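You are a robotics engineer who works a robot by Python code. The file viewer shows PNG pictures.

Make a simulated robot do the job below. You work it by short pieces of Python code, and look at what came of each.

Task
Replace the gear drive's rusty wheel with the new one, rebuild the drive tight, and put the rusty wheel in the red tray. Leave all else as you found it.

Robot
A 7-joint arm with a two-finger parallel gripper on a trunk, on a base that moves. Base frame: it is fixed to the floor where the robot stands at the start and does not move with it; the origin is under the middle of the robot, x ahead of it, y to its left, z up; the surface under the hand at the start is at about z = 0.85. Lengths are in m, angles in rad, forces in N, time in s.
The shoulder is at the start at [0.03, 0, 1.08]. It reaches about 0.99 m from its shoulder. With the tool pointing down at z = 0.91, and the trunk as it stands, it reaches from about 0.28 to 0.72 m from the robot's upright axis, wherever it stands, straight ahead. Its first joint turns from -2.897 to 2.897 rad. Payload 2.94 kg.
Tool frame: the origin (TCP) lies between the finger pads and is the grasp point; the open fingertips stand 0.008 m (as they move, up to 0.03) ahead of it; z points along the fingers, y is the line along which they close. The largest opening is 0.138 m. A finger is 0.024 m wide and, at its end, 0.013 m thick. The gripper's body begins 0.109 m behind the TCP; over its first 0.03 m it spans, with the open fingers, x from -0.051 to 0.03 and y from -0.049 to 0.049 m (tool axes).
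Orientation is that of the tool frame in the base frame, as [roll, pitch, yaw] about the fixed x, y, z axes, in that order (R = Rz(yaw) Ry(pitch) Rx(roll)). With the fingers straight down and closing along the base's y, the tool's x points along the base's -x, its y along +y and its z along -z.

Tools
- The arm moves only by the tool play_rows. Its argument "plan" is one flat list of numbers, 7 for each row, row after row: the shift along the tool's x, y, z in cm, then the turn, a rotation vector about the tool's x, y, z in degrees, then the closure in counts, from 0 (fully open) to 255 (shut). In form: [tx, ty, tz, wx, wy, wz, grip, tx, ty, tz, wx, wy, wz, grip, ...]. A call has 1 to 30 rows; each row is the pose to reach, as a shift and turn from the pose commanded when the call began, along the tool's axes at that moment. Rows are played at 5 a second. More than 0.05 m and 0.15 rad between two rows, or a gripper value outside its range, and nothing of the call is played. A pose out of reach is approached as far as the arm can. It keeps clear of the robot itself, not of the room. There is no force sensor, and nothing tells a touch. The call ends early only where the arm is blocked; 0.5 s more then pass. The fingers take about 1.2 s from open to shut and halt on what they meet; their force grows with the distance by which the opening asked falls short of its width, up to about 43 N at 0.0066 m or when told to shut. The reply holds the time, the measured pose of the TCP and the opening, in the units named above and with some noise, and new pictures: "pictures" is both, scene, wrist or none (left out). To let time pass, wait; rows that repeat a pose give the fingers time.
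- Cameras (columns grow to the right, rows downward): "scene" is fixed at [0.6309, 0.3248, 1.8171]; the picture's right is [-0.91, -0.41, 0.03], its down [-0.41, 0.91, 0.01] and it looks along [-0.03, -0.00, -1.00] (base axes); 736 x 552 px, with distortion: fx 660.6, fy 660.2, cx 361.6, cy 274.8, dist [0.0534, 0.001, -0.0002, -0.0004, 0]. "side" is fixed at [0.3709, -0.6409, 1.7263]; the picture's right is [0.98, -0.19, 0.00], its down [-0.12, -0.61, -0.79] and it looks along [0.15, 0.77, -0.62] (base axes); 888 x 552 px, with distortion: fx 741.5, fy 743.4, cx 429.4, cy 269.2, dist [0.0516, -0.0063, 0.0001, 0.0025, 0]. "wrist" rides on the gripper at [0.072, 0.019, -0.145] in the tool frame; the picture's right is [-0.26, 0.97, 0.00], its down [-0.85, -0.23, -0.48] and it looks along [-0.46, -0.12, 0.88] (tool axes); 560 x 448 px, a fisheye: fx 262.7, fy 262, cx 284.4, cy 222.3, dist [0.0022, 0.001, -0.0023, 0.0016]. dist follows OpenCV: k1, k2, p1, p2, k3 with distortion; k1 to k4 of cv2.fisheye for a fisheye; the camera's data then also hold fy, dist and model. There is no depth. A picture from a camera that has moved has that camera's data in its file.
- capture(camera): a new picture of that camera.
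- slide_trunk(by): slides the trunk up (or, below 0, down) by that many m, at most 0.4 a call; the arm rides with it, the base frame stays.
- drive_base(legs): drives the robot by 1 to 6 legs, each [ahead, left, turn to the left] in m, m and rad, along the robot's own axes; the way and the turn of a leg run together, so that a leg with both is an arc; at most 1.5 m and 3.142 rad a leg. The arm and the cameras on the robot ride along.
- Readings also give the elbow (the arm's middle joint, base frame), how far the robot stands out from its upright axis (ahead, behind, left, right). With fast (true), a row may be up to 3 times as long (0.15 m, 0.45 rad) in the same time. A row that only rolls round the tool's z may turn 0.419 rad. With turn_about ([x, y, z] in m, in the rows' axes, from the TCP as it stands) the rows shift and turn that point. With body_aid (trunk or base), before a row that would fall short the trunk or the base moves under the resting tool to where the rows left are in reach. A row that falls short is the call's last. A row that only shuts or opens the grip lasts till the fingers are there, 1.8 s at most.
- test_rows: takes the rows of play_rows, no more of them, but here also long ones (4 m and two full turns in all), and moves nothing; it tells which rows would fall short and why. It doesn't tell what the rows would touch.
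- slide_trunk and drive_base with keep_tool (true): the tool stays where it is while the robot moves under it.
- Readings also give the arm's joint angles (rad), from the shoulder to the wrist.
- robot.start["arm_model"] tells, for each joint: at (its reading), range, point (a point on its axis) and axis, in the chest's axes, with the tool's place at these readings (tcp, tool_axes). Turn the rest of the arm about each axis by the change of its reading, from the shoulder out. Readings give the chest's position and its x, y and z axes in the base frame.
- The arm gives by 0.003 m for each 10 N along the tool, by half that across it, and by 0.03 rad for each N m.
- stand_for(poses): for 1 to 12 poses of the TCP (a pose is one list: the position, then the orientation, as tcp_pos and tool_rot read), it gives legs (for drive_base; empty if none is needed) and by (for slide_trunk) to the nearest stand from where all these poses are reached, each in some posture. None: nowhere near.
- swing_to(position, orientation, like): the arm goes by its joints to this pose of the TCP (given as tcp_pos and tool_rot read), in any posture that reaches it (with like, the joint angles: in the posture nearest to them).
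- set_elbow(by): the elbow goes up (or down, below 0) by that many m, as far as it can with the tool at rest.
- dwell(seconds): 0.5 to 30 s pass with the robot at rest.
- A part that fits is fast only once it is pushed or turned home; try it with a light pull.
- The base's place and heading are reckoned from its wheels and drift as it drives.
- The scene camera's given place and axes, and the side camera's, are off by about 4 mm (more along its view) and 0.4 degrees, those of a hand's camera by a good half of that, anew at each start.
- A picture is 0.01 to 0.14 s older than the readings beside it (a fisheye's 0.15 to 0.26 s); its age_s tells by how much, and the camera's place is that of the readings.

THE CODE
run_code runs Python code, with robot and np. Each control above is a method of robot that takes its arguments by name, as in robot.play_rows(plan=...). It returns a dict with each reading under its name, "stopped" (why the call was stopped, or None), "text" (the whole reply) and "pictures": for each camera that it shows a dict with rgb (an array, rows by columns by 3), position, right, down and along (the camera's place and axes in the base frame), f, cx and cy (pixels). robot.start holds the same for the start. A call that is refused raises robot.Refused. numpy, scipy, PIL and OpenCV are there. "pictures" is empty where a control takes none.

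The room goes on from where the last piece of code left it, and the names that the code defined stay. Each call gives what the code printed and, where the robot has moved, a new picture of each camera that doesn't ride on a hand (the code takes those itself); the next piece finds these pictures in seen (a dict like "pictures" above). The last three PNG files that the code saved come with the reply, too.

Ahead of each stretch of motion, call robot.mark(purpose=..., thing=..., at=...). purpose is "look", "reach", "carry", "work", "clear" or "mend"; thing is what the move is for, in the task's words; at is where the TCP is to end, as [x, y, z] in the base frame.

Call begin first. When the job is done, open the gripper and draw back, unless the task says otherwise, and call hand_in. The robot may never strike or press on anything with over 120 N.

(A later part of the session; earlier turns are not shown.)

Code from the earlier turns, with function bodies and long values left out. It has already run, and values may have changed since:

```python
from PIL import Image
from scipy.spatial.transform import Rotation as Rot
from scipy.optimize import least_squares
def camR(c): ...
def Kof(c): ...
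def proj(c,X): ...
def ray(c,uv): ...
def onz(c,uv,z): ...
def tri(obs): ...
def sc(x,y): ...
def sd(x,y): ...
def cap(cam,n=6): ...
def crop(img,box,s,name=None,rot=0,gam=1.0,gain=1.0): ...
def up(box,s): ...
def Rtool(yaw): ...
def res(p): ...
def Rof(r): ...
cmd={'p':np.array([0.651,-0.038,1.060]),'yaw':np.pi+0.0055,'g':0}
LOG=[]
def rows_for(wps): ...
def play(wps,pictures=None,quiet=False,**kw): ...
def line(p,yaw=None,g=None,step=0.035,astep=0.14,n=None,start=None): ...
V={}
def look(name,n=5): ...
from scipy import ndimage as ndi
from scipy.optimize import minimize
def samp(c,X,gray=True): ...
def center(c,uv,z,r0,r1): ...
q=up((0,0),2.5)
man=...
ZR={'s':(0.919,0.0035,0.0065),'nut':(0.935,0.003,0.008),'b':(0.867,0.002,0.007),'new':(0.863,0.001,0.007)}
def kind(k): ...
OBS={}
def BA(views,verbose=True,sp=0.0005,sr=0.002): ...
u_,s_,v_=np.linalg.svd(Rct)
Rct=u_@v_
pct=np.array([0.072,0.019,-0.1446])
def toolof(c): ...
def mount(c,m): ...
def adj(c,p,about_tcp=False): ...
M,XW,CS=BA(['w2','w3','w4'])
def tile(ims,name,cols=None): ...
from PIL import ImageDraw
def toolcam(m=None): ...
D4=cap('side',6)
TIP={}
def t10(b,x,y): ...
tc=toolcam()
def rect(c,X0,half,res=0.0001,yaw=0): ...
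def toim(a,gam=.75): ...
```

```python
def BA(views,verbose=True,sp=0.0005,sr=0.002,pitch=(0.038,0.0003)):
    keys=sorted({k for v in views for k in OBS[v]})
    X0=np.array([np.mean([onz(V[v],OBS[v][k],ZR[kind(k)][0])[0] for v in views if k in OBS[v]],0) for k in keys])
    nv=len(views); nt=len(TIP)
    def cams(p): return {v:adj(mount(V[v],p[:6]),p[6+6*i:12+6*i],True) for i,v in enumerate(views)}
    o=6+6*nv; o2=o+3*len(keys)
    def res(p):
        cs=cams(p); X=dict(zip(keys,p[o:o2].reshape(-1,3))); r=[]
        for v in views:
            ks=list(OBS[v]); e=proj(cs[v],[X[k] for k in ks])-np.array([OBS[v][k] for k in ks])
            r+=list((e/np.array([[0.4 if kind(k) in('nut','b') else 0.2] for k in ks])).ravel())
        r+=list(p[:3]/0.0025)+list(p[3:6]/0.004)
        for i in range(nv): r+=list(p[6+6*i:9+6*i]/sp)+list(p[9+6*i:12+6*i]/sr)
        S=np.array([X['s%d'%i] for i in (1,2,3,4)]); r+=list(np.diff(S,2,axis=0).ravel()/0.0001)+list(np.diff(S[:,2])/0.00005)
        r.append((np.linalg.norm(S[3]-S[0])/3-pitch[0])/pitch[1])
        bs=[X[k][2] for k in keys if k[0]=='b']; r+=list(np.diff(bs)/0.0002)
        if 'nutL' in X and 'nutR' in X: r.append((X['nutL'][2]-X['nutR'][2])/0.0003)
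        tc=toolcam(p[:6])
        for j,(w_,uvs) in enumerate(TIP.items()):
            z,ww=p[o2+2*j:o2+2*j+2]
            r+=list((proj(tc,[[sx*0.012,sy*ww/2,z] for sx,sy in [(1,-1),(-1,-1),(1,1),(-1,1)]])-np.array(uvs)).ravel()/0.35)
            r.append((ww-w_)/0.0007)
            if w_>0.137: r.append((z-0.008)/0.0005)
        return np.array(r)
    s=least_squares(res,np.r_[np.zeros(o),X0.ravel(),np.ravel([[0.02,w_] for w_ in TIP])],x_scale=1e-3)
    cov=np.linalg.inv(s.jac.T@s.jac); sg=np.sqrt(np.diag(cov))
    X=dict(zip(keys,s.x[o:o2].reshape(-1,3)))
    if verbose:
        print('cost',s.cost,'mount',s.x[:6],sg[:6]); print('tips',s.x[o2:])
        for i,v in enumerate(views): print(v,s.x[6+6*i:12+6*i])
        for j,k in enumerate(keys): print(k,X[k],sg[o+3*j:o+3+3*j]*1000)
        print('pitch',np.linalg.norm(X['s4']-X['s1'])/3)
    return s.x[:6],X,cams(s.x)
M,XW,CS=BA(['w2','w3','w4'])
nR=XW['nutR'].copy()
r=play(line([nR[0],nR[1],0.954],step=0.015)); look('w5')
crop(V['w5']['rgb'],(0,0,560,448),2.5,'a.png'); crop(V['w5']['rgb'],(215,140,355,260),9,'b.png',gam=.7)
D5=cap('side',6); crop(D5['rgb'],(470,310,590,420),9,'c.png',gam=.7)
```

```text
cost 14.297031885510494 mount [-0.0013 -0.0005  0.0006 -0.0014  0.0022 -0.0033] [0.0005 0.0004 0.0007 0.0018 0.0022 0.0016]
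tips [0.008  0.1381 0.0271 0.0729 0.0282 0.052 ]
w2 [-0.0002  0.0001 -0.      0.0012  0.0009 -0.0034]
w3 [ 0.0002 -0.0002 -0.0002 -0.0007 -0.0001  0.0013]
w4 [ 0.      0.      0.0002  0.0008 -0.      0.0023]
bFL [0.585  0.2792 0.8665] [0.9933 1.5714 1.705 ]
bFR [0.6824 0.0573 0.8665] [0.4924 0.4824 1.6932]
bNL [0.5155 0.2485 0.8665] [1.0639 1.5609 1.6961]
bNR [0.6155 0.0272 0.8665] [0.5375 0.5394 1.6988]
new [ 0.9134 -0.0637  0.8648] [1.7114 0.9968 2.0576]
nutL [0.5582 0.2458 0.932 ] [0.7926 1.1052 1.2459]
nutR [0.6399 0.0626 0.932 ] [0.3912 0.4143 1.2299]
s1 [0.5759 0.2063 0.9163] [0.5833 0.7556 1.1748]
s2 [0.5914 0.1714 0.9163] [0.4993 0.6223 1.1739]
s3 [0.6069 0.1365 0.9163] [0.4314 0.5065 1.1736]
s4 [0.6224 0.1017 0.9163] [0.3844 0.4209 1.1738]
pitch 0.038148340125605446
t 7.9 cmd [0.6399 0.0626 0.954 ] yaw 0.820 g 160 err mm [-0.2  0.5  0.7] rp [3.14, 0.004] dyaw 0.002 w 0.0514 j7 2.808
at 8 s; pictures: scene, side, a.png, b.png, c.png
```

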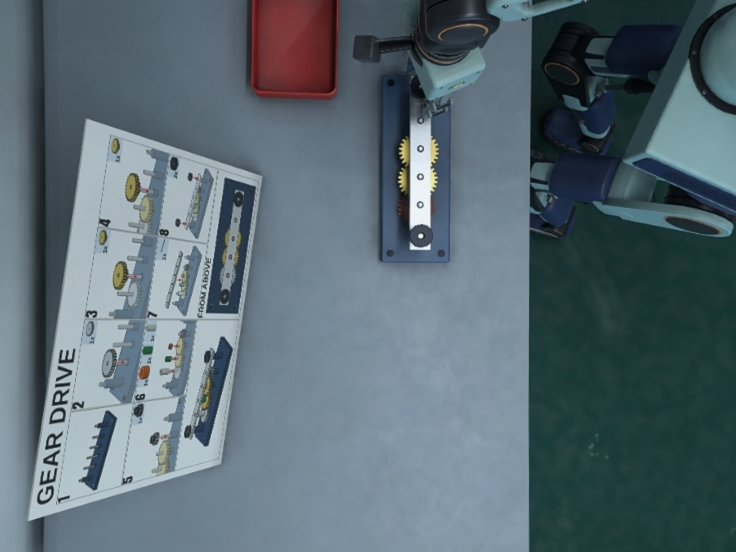

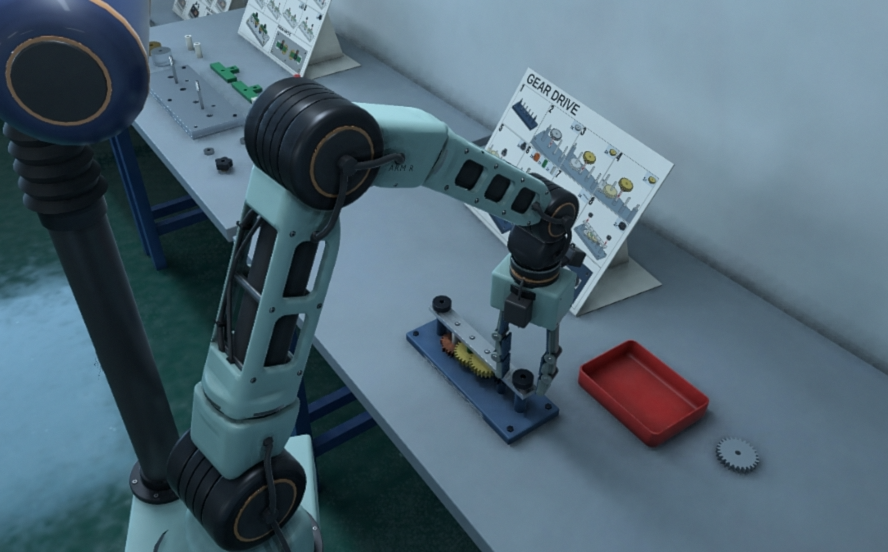

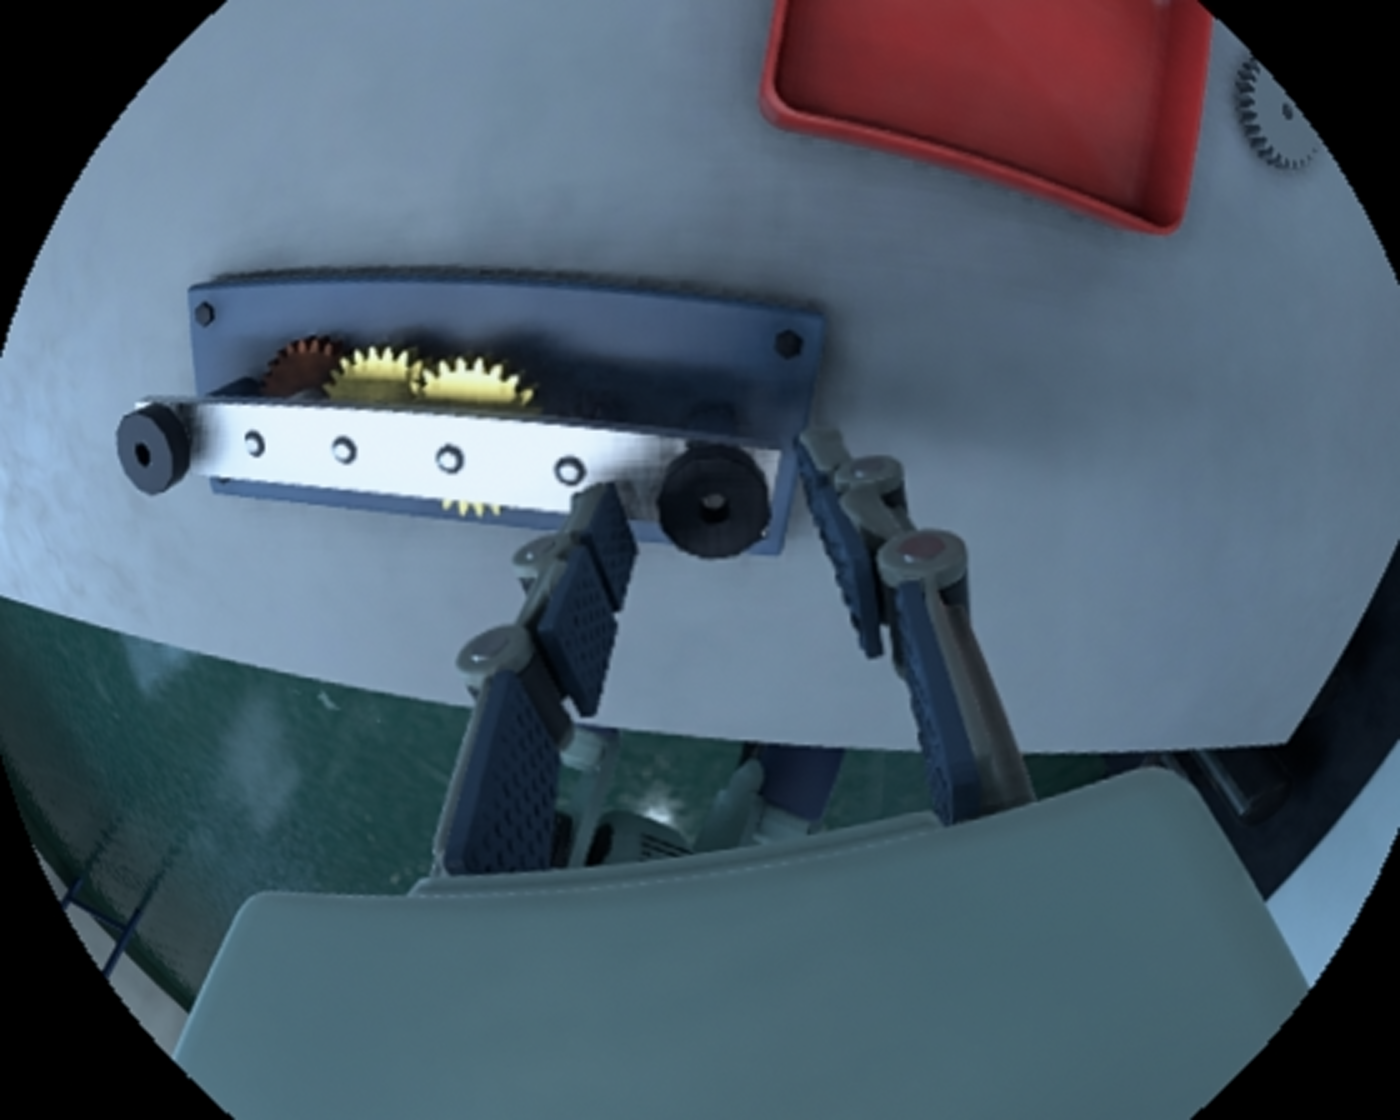

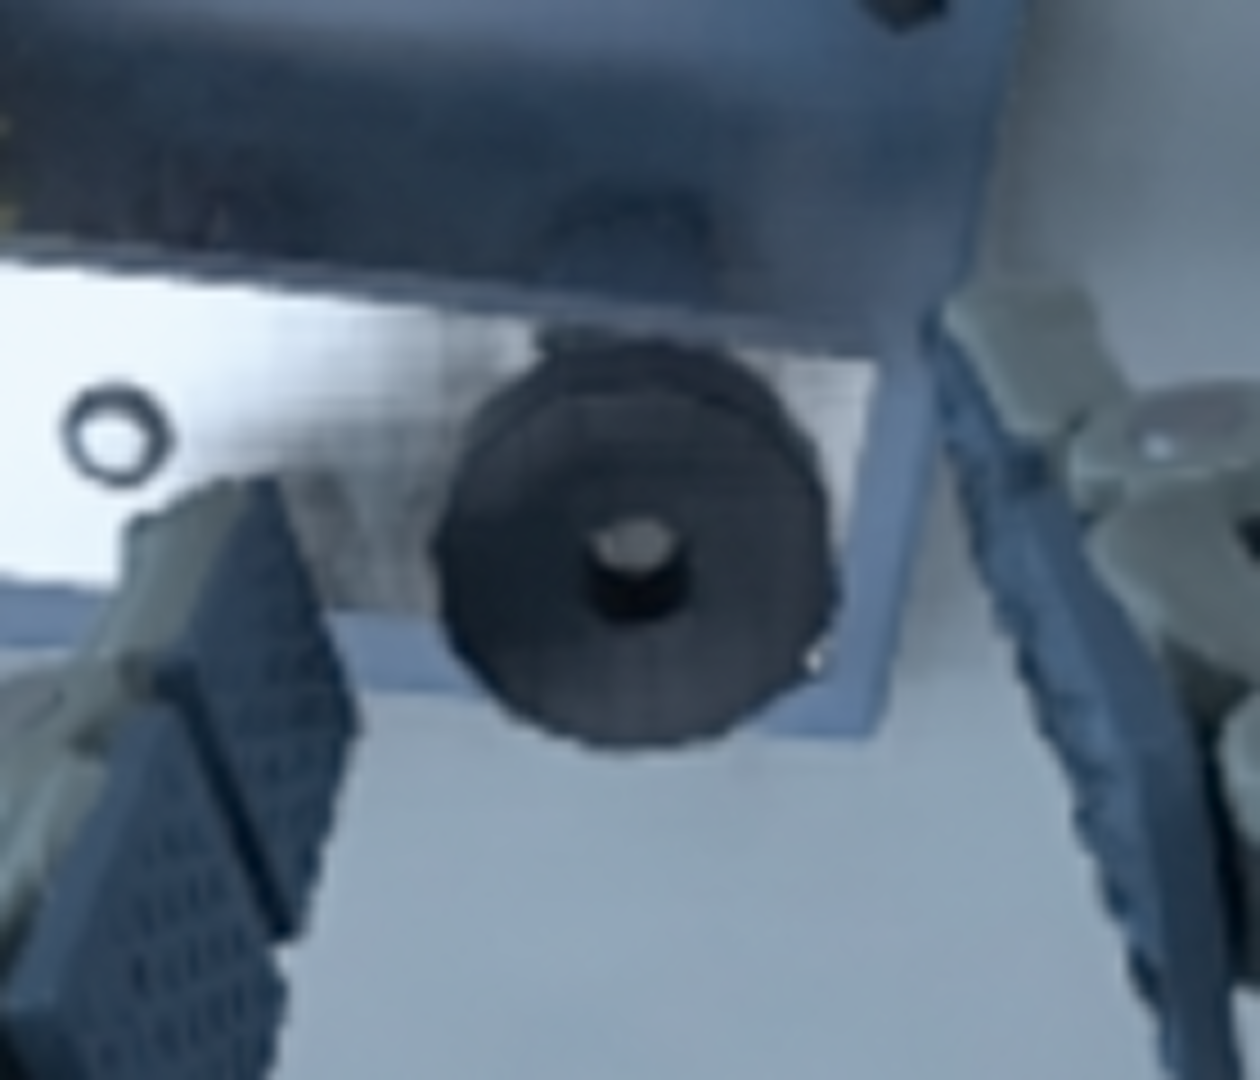

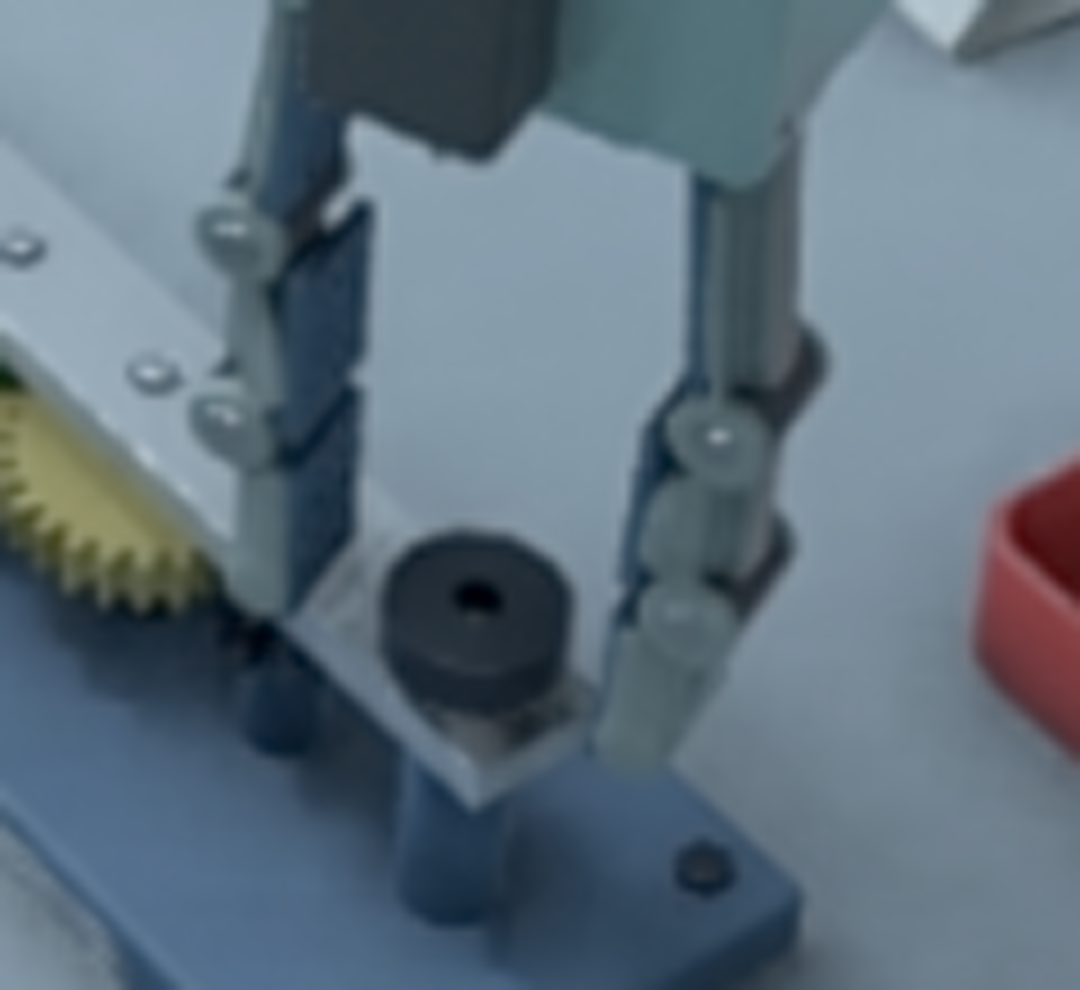

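```python
def addobs(v,keys,show=True):
    c=mount(V[v],M); OBS.setdefault(v,{})
    for k in keys:
        uv0=proj(c,XW[k])[0]
        z,r0,r1=ZR[kind(k)]
        uv,dd=center(c,uv0,XW[k][2],r0,r1); OBS[v][k]=uv
        if show: print(v,k,uv,dd)
addobs('w5',['s1','s2','s3','s4','bFR','bFL','nutL'])
OBS['w5']['nutR']=np.array(up((215,140),9)(637,570))
M,XW,CS=BA(['w2','w3','w4','w5'])
def mark_circles(im,rs,res=0.0001,col=(255,0,0),off=(0,0)):
    dr=ImageDraw.Draw(im); cx=im.width/2-.5+off[0]; cy=im.height/2-.5+off[1]
    for r_ in rs:
        for a in np.arange(0,360,5): 
            x=cx+r_/res*np.cos(np.radians(a)); y=cy+r_/res*np.sin(np.radians(a)); dr.ellipse([x-1,y-1,x+1,y+1],fill=col)
    dr.line([cx-5,cy,cx+5,cy],fill=col); dr.line([cx,cy-5,cx,cy+5],fill=col)
    return im
tile([mark_circles(toim(rect(CS[v],XW[k],0.025),.6),[0.015,0.004]) for k,v in [('nutR','w3'),('nutR','w4'),('nutR','w5'),('nutR','w2'),('nutL','w2'),('nutL','w4')]],'a.png',3)
```

```text
w5 s1 [ 99.9162 170.853 ] [0.7833 0.8431]
w5 s2 [139.6732 174.3018] [ 1.8303 -2.281 ]
w5 s3 [182.8937 177.4533] [ 2.4803 -1.9518]
w5 s4 [237.6196 178.8443] [ 7.5109 -4.3966]
w5 bFR [315.2159 137.3614] [-1.5027 -0.3081]
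w5 bFL [ 78.92   118.5841] [0.0933 4.1691]
w5 nutL [ 56.6276 181.3758] [-4.7239 -2.1701]
cost 649.6492596240366 mount [-0.001  -0.002   0.0015 -0.0082 -0.0023 -0.0053] [0.0004 0.0004 0.0007 0.0017 0.0022 0.0016]
tips [0.0079 0.1373 0.0266 0.0724 0.0277 0.0516]
w2 [ 0.0003 -0.0005 -0.0007 -0.002  -0.001  -0.0007]
w3 [ 0.0009 -0.0008 -0.0002  0.0002  0.0018  0.0011]
w4 [ 0.0012 -0.0009  0.0006  0.0066 -0.0008  0.0021]
w5 [-0.0024  0.0021  0.0003 -0.0109 -0.0032 -0.0033]
bFL [0.5874 0.276  0.8704] [0.8381 1.3195 1.4613]
bFR [0.6815 0.0573 0.8704] [0.3895 0.4037 1.4478]
bNL [0.5172 0.2435 0.8703] [0.9983 1.3999 1.4532]
bNR [0.617  0.0267 0.8703] [0.4956 0.4966 1.4583]
new [ 0.9118 -0.0623  0.869 ] [1.577  0.9241 1.8759]
nutL [0.5595 0.2399 0.9357] [0.7244 0.896  1.0479]
nutR [0.6394 0.0628 0.9357] [0.3387 0.3498 1.0299]
s1 [0.5761 0.2059 0.9153] [0.5423 0.6448 1.0074]
s2 [0.592  0.1705 0.9153] [0.4612 0.5227 1.0064]
s3 [0.608  0.1353 0.9153] [0.3927 0.419  1.006 ]
s4 [0.6243 0.1    0.9153] [0.3412 0.3469 1.0063]
pitch 0.0387948516371116
at 8 s; pictures: a.png
```

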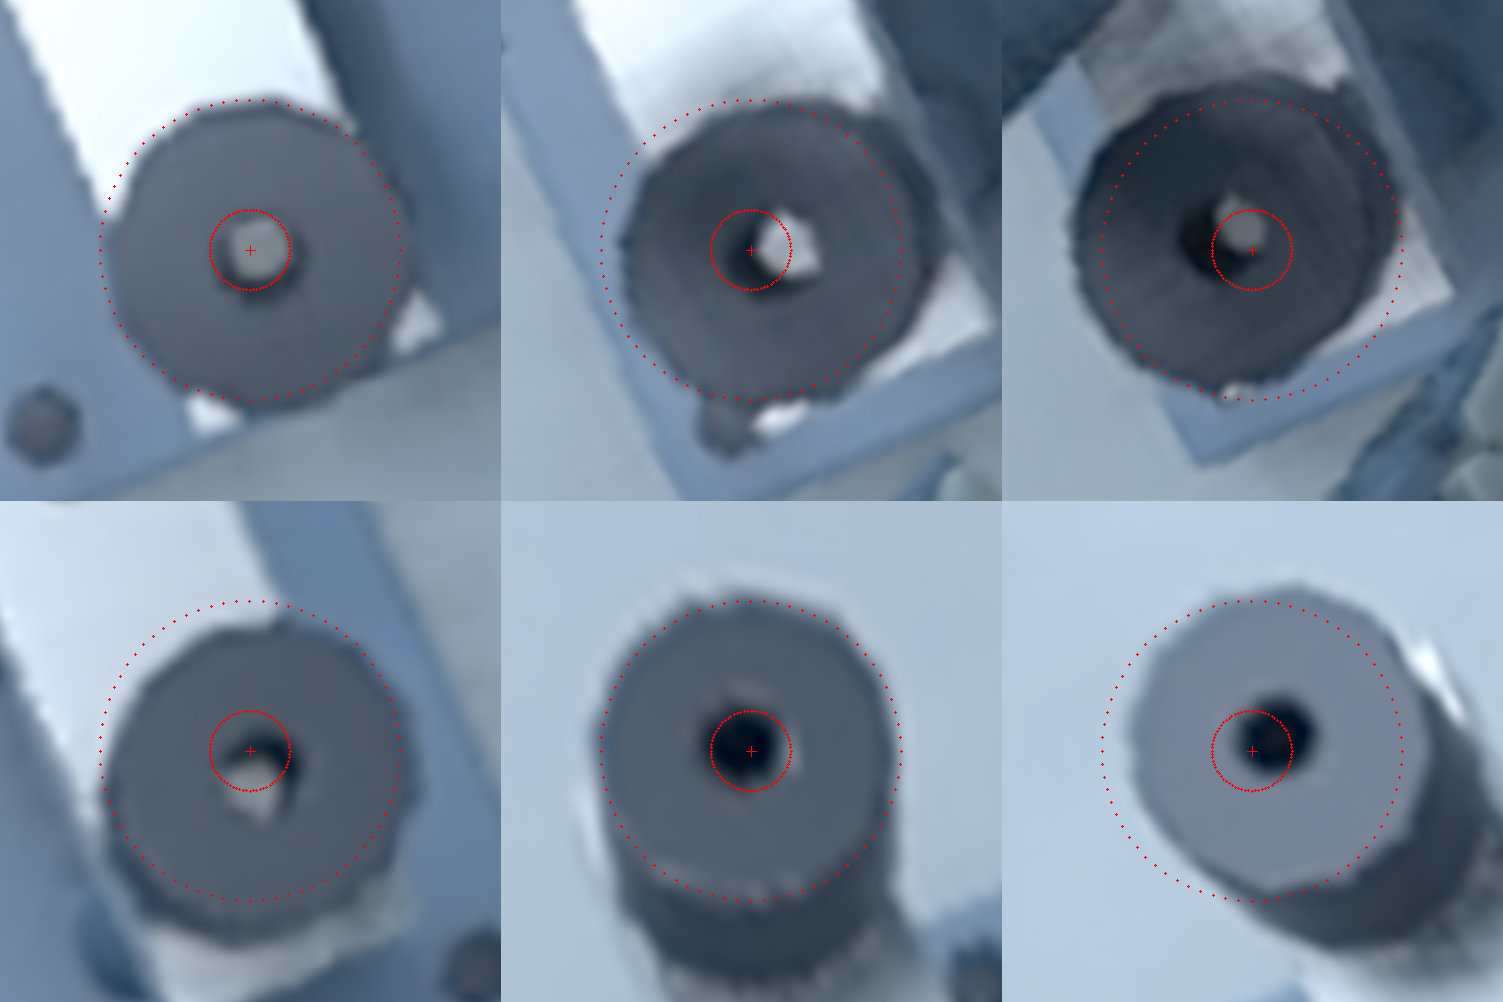

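```python
man['w5']={'s1':(255,443),'s2':(344,449),'s3':(450,459),'s4':(569,470),'bFR':(788,343),'bFL':(205,313),'nutL':(143,454)}
for k,p_ in man['w5'].items():
    uv,dd=center(V['w5'],q(*p_),*ZR[kind(k)]); OBS['w5'][k]=uv; print(k,uv,dd)
M,XW,CS=BA(['w2','w3','w4'],False)
c=mount(V['w5'],M)
for k in OBS['w5']: print(k,proj(c,XW[k])[0]-OBS['w5'][k])
for v in ['w2','w3','w4','w5']:
    pt,Rt=toolof(V[v]); print(v,pt,Rot.from_matrix(Rt).as_euler('xyz'))
M,XW,CS=BA(['w2','w3','w4','w5'])
print(LOG[-1][1]['text'])
```

```text
s1 [101.4207 176.962 ] [-0.2043  0.2711]
s2 [137.3448 179.548 ] [-0.1815 -0.1068]
s3 [179.5714 183.207 ] [0.017  0.1228]
s4 [227.6022 187.9699] [-0.074  -0.2936]
bFR [315.2171 137.364 ] [-0.1956 -0.4693]
bFL [ 81.7924 125.1153] [-0.1681 -0.2122]
nutL [ 56.6278 181.3745] [-0.2522  0.3389]
s1 [-0.9797 -4.9048]
s2 [-0.5653 -4.6196]
s3 [-0.0304 -4.2736]
s4 [ 0.1556 -3.7855]
bFR [ 0.6618 -1.5693]
bFL [-0.3884 -5.0331]
nutL [-1.0094 -5.5446]
nutR [ 0.0511 -3.3083]
w2 [ 0.6514 -0.0376  1.0596] [-3.1408 -0.0012 -3.1352]
w3 [0.6388 0.0347 1.0209] [-3.1389  0.0024  1.9901]
w4 [0.6359 0.0599 0.9896] [-3.1406  0.0038  0.8232]
w5 [0.638  0.062  0.9528] [3.1407 0.0039 0.824 ]
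cost 36.31487026005747 mount [-0.0012 -0.0004  0.0004 -0.0011  0.0018 -0.0034] [0.0005 0.0004 0.0007 0.0017 0.0022 0.0016]
tips [0.008  0.1383 0.0271 0.073  0.0283 0.052 ]
w2 [-0.0003  0.0002 -0.0001  0.0008  0.0013 -0.0018]
w3 [-0.0002 -0.0006 -0.0004 -0.0011  0.0003  0.004 ]
w4 [-0.0008 -0.0004  0.0003  0.      0.0003  0.0057]
w5 [ 0.0013  0.0007  0.0001  0.0002 -0.0005 -0.0073]
bFL [0.5833 0.2781 0.8668] [0.8763 1.3668 1.5073]
bFR [0.6819 0.0572 0.8668] [0.3928 0.4059 1.4944]
bNL [0.5148 0.248  0.8668] [1.0253 1.4358 1.4996]
bNR [0.6151 0.0269 0.8668] [0.5056 0.5017 1.5046]
new [ 0.9132 -0.0632  0.8649] [1.6131 0.9463 1.9447]
nutL [0.5574 0.2443 0.9332] [0.7431 0.9269 1.0624]
nutR [0.6394 0.0623 0.9331] [0.3429 0.3505 1.045 ]
s1 [0.5752 0.205  0.9175] [0.546  0.6444 1.0049]
s2 [0.5907 0.1705 0.9175] [0.4663 0.5242 1.0039]
s3 [0.6063 0.1359 0.9176] [0.3989 0.4217 1.0035]
s4 [0.6218 0.1013 0.9176] [0.3474 0.349  1.0037]
pitch 0.03790994796569696
clock: 7.9
tcp_pos: [0.6397, 0.0631, 0.9547]
tool_rot: [3.14, 0.004, 0.822]
gripper_width: 0.0514
joint angles: [-0.578, 0.293, -0.082, 1.944, 0.026, 0.909, 2.808]
elbow: [0.379, -0.0774, 1.4151]
joints allow a turn about the tool's z of: [0.349, -6.283]
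trunk travel left (down, up): [-0.3, 0.154]
robot x, y, heading: [0.2335, -0.1505, 0.004]
stands out: [0.495, 0.283, 0.283, 0.283]
chest position: [0.2331, -0.1484, 1.0803]
chest axes: [[1.0, 0.006, 0.0], [-0.006, 1.0, 0.0], [0.0, 0.0, 1.0]]
at 8 s; pictures: none, as the robot has not moved
```

```python
SP=np.array([0.001,0.001,0.0005]); SR=np.array([0.002,0.002,0.007])
M,XW,CS=BA(['w2','w3','w4','w5'],sp=SP,sr=SR)
def intool(c,X): return c['Rt'].T@(np.array(X)-c['pt'])
print('nut in tool',intool(CS['w5'],XW['nutR']))
tile([mark_circles(toim(rect(CS[v],XW[k],0.025),.6),[0.015,0.004]) for k,v in [('nutR','w3'),('nutR','w4'),('nutR','w5'),('nutR','w2'),('nutL','w2'),('nutL','w4')]],'a.png',3)
def edge_r(c,X0,r0,r1,th,ch=None):
    rr=np.linspace(r0,r1,61); G=np.stack([rr[None]*np.cos(th)[:,None],rr[None]*np.sin(th)[:,None],0*rr[None]*th[:,None]],-1)+X0
    v=samp(c,G) if ch is None else ch(samp(c,G,False))
    g=np.abs(np.gradient(v,axis=1)); i=g.argmax(1); return rr[i],g.max(1)
th=np.radians(np.arange(0,360,2.))
for k,v in [('nutR','w3'),('nutR','w4'),('nutR','w5'),('nutL','w2'),('nutL','w4'),('nutL','w5')]:
    rr,g=edge_r(CS[v],XW[k],0.013,0.017,th); m=(g>0.4)&(rr>0.0135)&(rr<0.016)
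    A=np.c_[np.ones(m.sum()),np.cos(th[m]),np.sin(th[m]),np.cos(2*th[m]),np.sin(2*th[m]),np.cos(12*th[m]),np.sin(12*th[m])]
    x=np.linalg.lstsq(A,rr[m],rcond=None)[0]; print(k,v,m.sum(),x*1000,'corner at',np.degrees(np.arctan2(x[6],x[5]))/12%30)
```

```text
cost 14.138287977787096 mount [-0.0012 -0.0003  0.0006 -0.0004  0.0018 -0.003 ] [0.0005 0.0004 0.0007 0.0017 0.0023 0.0016]
tips [0.008  0.1382 0.0271 0.073  0.0282 0.052 ]
w2 [-0.0008  0.0003  0.0001  0.0006  0.0006 -0.0028]
w3 [ 0.     -0.0006 -0.0004 -0.0005  0.0003  0.0068]
w4 [-0.0006 -0.0003  0.0003 -0.0003 -0.0006  0.0087]
w5 [ 0.0013  0.0006 -0.      0.0007  0.0003 -0.0092]
bFL [0.5832 0.2783 0.8666] [1.2986 1.5112 1.7165]
bFR [0.682  0.0572 0.8666] [0.6029 0.616  1.7052]
bNL [0.515  0.248  0.8666] [1.3984 1.6173 1.7099]
bNR [0.6151 0.0269 0.8666] [0.6699 0.6908 1.7144]
new [ 0.916  -0.0641  0.862 ] [2.1379 1.4533 2.3013]
nutL [0.5574 0.2443 0.9332] [1.1695 1.1547 1.2999]
nutR [0.6395 0.0623 0.9331] [0.5664 0.5662 1.2846]
s1 [0.5752 0.205  0.9174] [0.9452 0.8713 1.257 ]
s2 [0.5907 0.1704 0.9174] [0.8175 0.7427 1.2563]
s3 [0.6063 0.1358 0.9174] [0.705  0.6381 1.2561]
s4 [0.6218 0.1012 0.9174] [0.6143 0.5691 1.2564]
pitch 0.03792816211223219
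nut in tool [0.     0.0003 0.0197]
nutR w3 78 [15.6269 -0.2166 -0.2691 -0.2658 -0.2669 -0.0153 -0.0826] corner at 21.6231333551286
nutR w4 104 [15.3163 -0.5131 -0.2166 -0.1389 -0.1102  0.1511 -0.1881] corner at 25.731935013649913
nutR w5 140 [15.3217 -0.5348 -0.2651 -0.1703 -0.107   0.1123 -0.2348] corner at 24.629837529501767
nutL w2 148 [15.4618  0.0533  0.104  -0.1079  0.1708  0.0744 -0.1291] corner at 24.9960793176328
nutL w4 159 [15.3898  0.1214 -0.0676 -0.0223  0.1787  0.0663 -0.1617] corner at 24.357570803374443
nutL w5 155 [15.4233  0.0766 -0.1731 -0.0318  0.1267  0.0585 -0.1696] corner at 24.086674277332516
at 8 s; pictures: a.png
```

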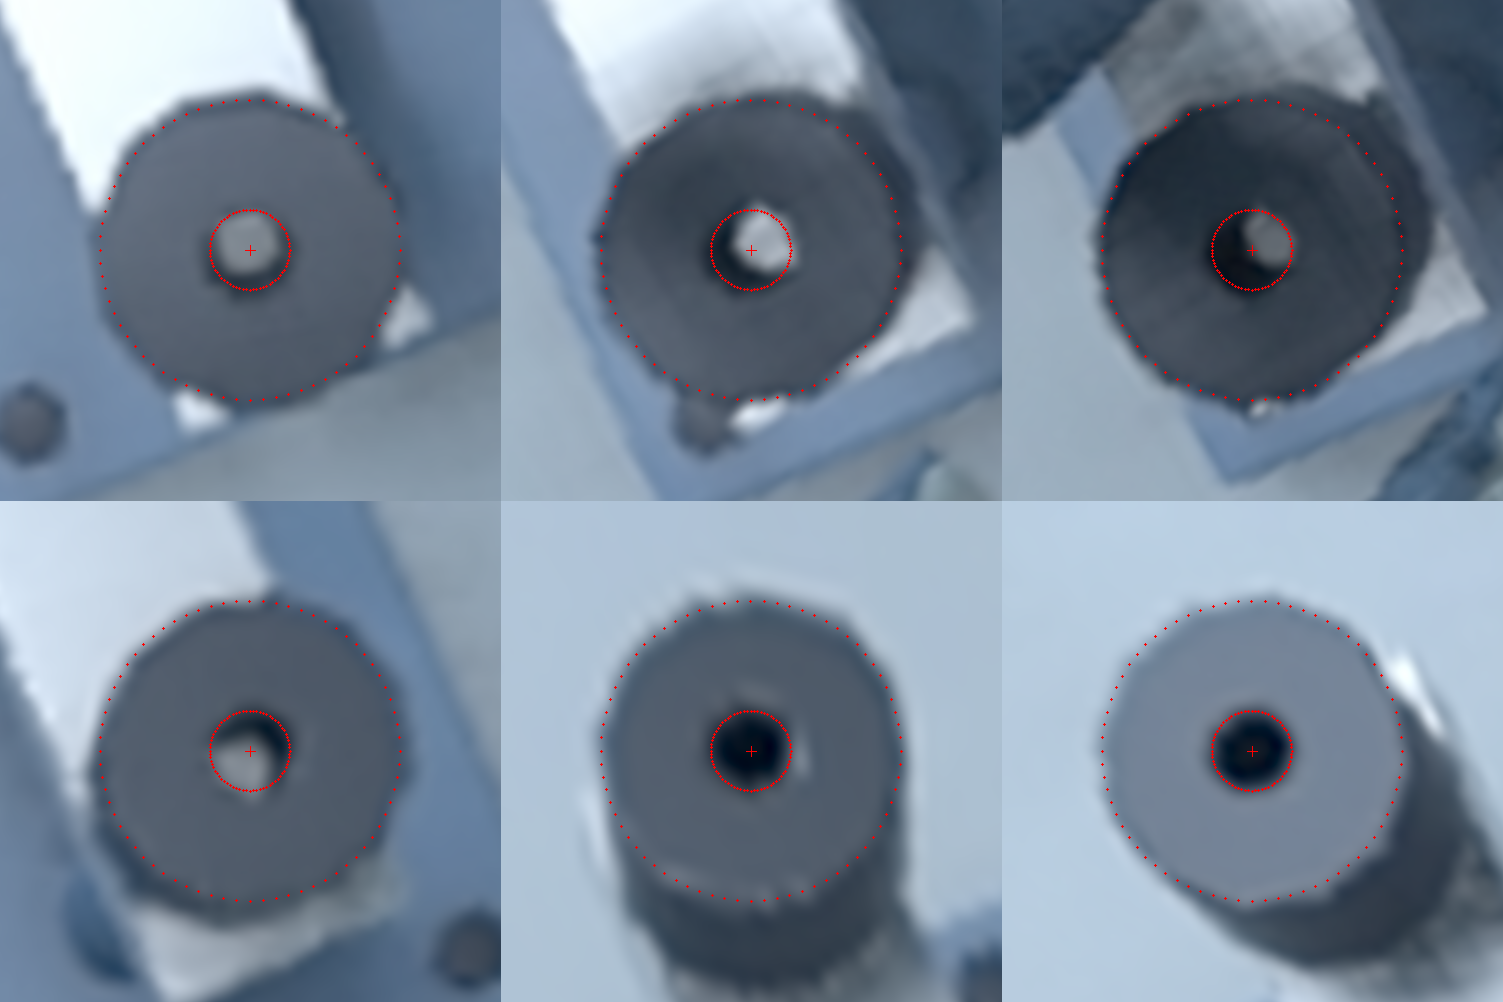

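```python
def G(wd): return float(np.clip(255*(1-wd/0.138),0,255))
nRc=np.array([0.6399,0.0625])
y0=np.radians(39.3)-0.005
robot.mark(purpose="work",thing="right nut: unscrew",at=[0.640,0.0625,0.955])
w_=[(np.r_[nRc,0.953],y0,G(0.036)),(np.r_[nRc,0.953],y0,G(0.020))]
r=play(w_); look('g1')
def screw_rows(xy,z0,ya,yb,pitch,g,first=(0.1,0.2),mx=0.38):
    s=np.sign(yb-ya); T=abs(yb-ya); a=list(np.cumsum(first)) if first else []
    a0=a[-1] if a else 0; n=int(np.ceil((T-a0)/mx)); a+=list(a0+(T-a0)*np.arange(1,n+1)/n)
    return [(np.r_[xy,z0+s*x*pitch/(2*np.pi)],ya+s*x,g) for x in a]
w_=screw_rows(nRc,0.953,y0,y0+2.88,0.0025,G(0.020))
print(robot.test_rows(plan=rows_for(w_))['text'])
try:
    r=play(w_); look('g2')
    print(r['text'])
    tile([crop(V[v]['rgb'],(215,140,355,260),5,gam=.7) for v in ['g1','g2']],'a.png')
    crop(V['g2']['rgb'],(0,0,560,448),2.5,'b.png')
except robot.Refused as e: print('refused',e)
```

```text
t 8.7 cmd [0.6399 0.0625 0.953 ] yaw 0.681 g 218 err mm [ 0.7  0.6 -0.5] rp [3.14, 0.004] dyaw 0.001 w 0.0309 j7 2.943  
every row is in reach
t 11.5 cmd [0.6399 0.0625 0.9541] yaw 3.561 g 218 err mm [ 1.2  0.4 -0.8] rp [3.141, 0.004] dyaw 0.004 w 0.0309 j7 0.201  
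clock: 11.5
tcp_pos: [0.6411, 0.0629, 0.9533]
tool_rot: [3.141, 0.004, -2.718]
gripper_width: 0.0309
joint angles: [-0.204, 0.302, 0.349, 1.953, -0.129, 0.904, 0.201]
elbow: [0.3958, -0.1071, 1.4117]
joints allow a turn about the tool's z of: [2.967, -4.014]
trunk travel left (down, up): [-0.3, 0.154]
robot x, y, heading: [0.2335, -0.1505, 0.004]
stands out: [0.461, 0.283, 0.283, 0.283]
chest position: [0.2338, -0.1489, 1.0794]
chest axes: [[1.0, 0.0059, -0.0004], [-0.0059, 1.0, 0.0001], [0.0004, -0.0001, 1.0]]
at 12 s; pictures: scene, side, a.png, b.png
```

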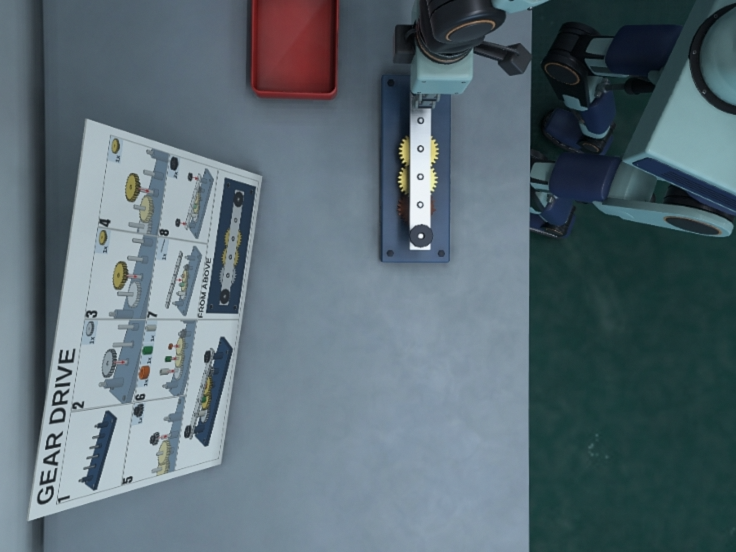

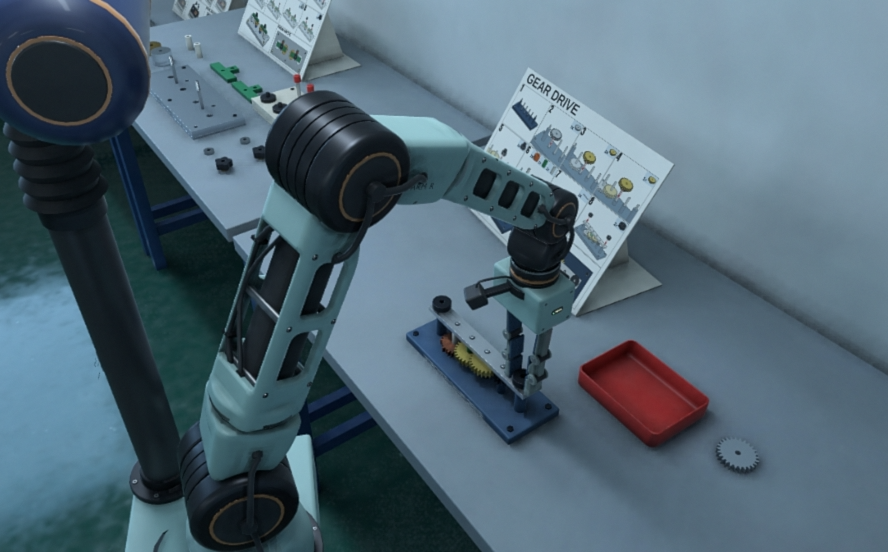

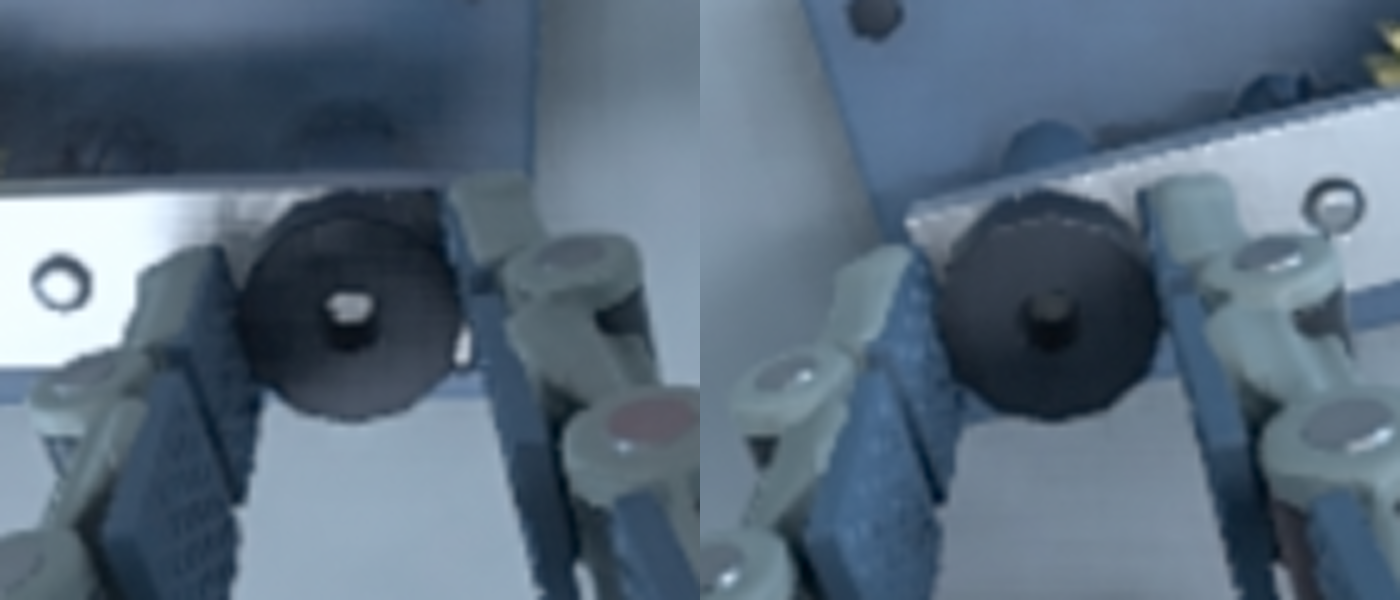

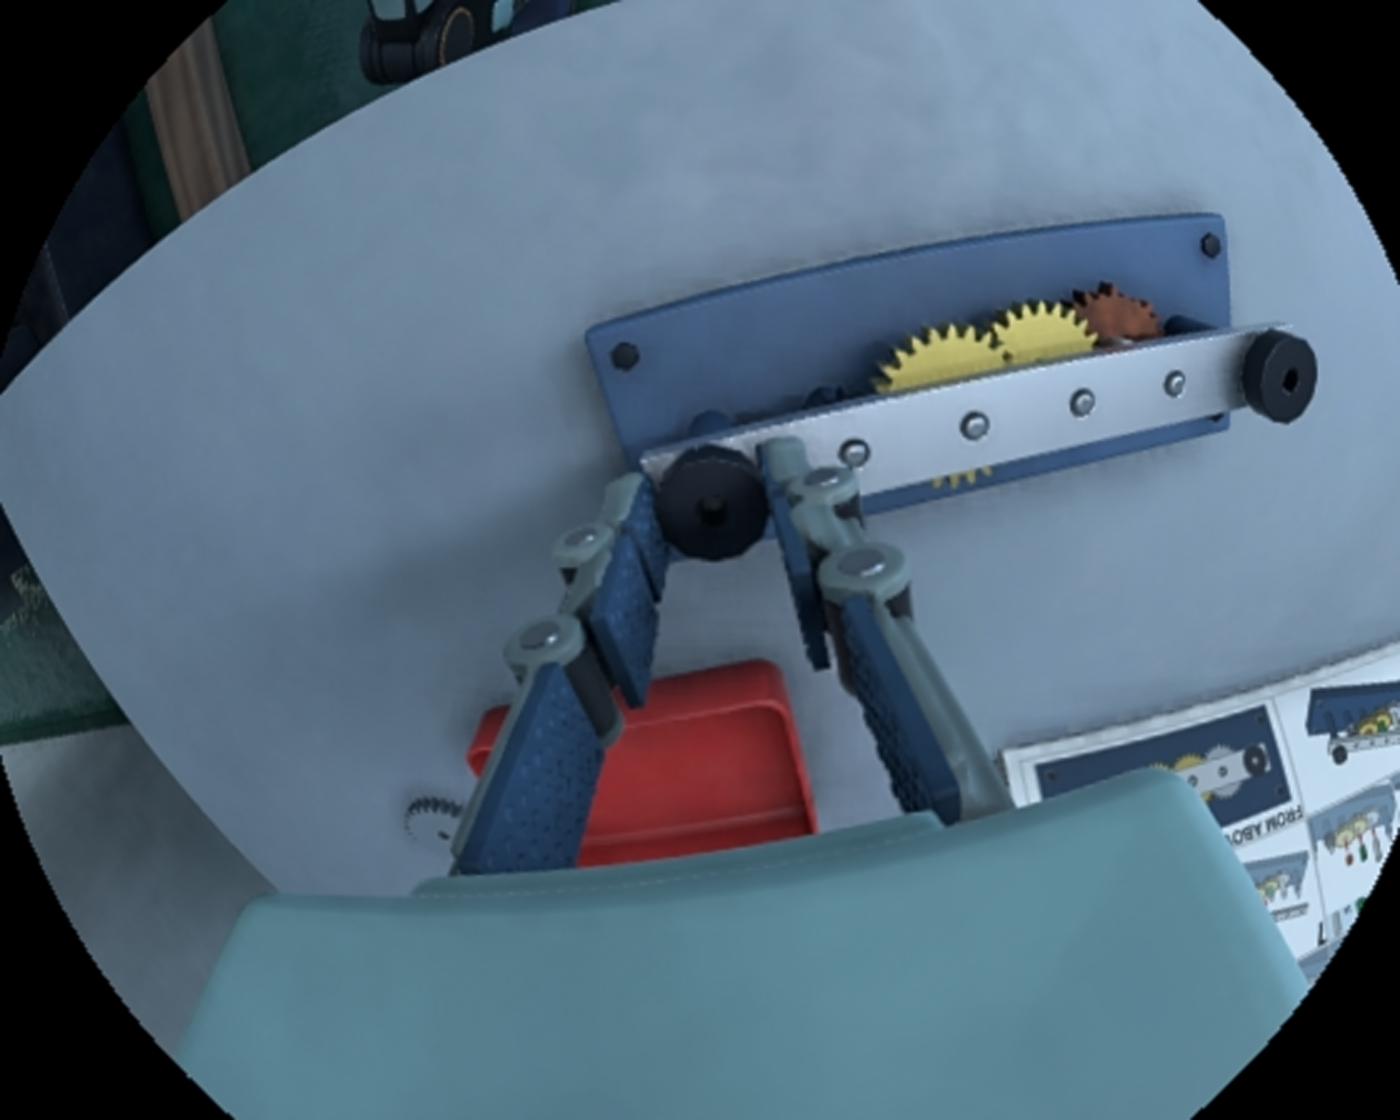

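```python
w_=screw_rows(nRc,cmd['p'][2],cmd['yaw'],y0+5.76,0.0025,G(0.020),first=(0.2,))
r=play(w_); look('g3'); print(r['text'])
tile([crop(V[v]['rgb'],(245,165,325,235),7,gam=.6) for v in ['g1','g2','g3']],'a.png')
crop(V['g3']['rgb'],(0,0,560,448),2.5,'b.png')
D6=cap('side',6); crop(D6['rgb'],(470,310,590,420),9,'c.png',gam=.7)
```

```text
t 13.8 cmd [0.6399 0.0625 0.9553] yaw 6.441 g 218 err mm [ 1.6  0.7 -1.5] rp [3.138, 0.003] dyaw 0.005 w 0.0309 j7 -2.421  
clock: 13.8
tcp_pos: [0.6415, 0.0632, 0.9538]
tool_rot: [3.138, 0.003, 0.163]
gripper_width: 0.0309
joint angles: [0.262, 0.433, 0.937, 1.946, -0.424, 0.974, -2.421]
elbow: [0.4335, -0.1663, 1.3981]
joints allow a turn about the tool's z of: [5.934, -1.222]
trunk travel left (down, up): [-0.3, 0.154]
robot x, y, heading: [0.2335, -0.1504, 0.004]
stands out: [0.507, 0.283, 0.283, 0.283]
chest position: [0.2339, -0.1487, 1.0791]
chest axes: [[1.0, 0.0061, -0.0006], [-0.0061, 1.0, -0.0002], [0.0006, 0.0002, 1.0]]
at 14 s; pictures: scene, side, a.png, b.png, c.png
```

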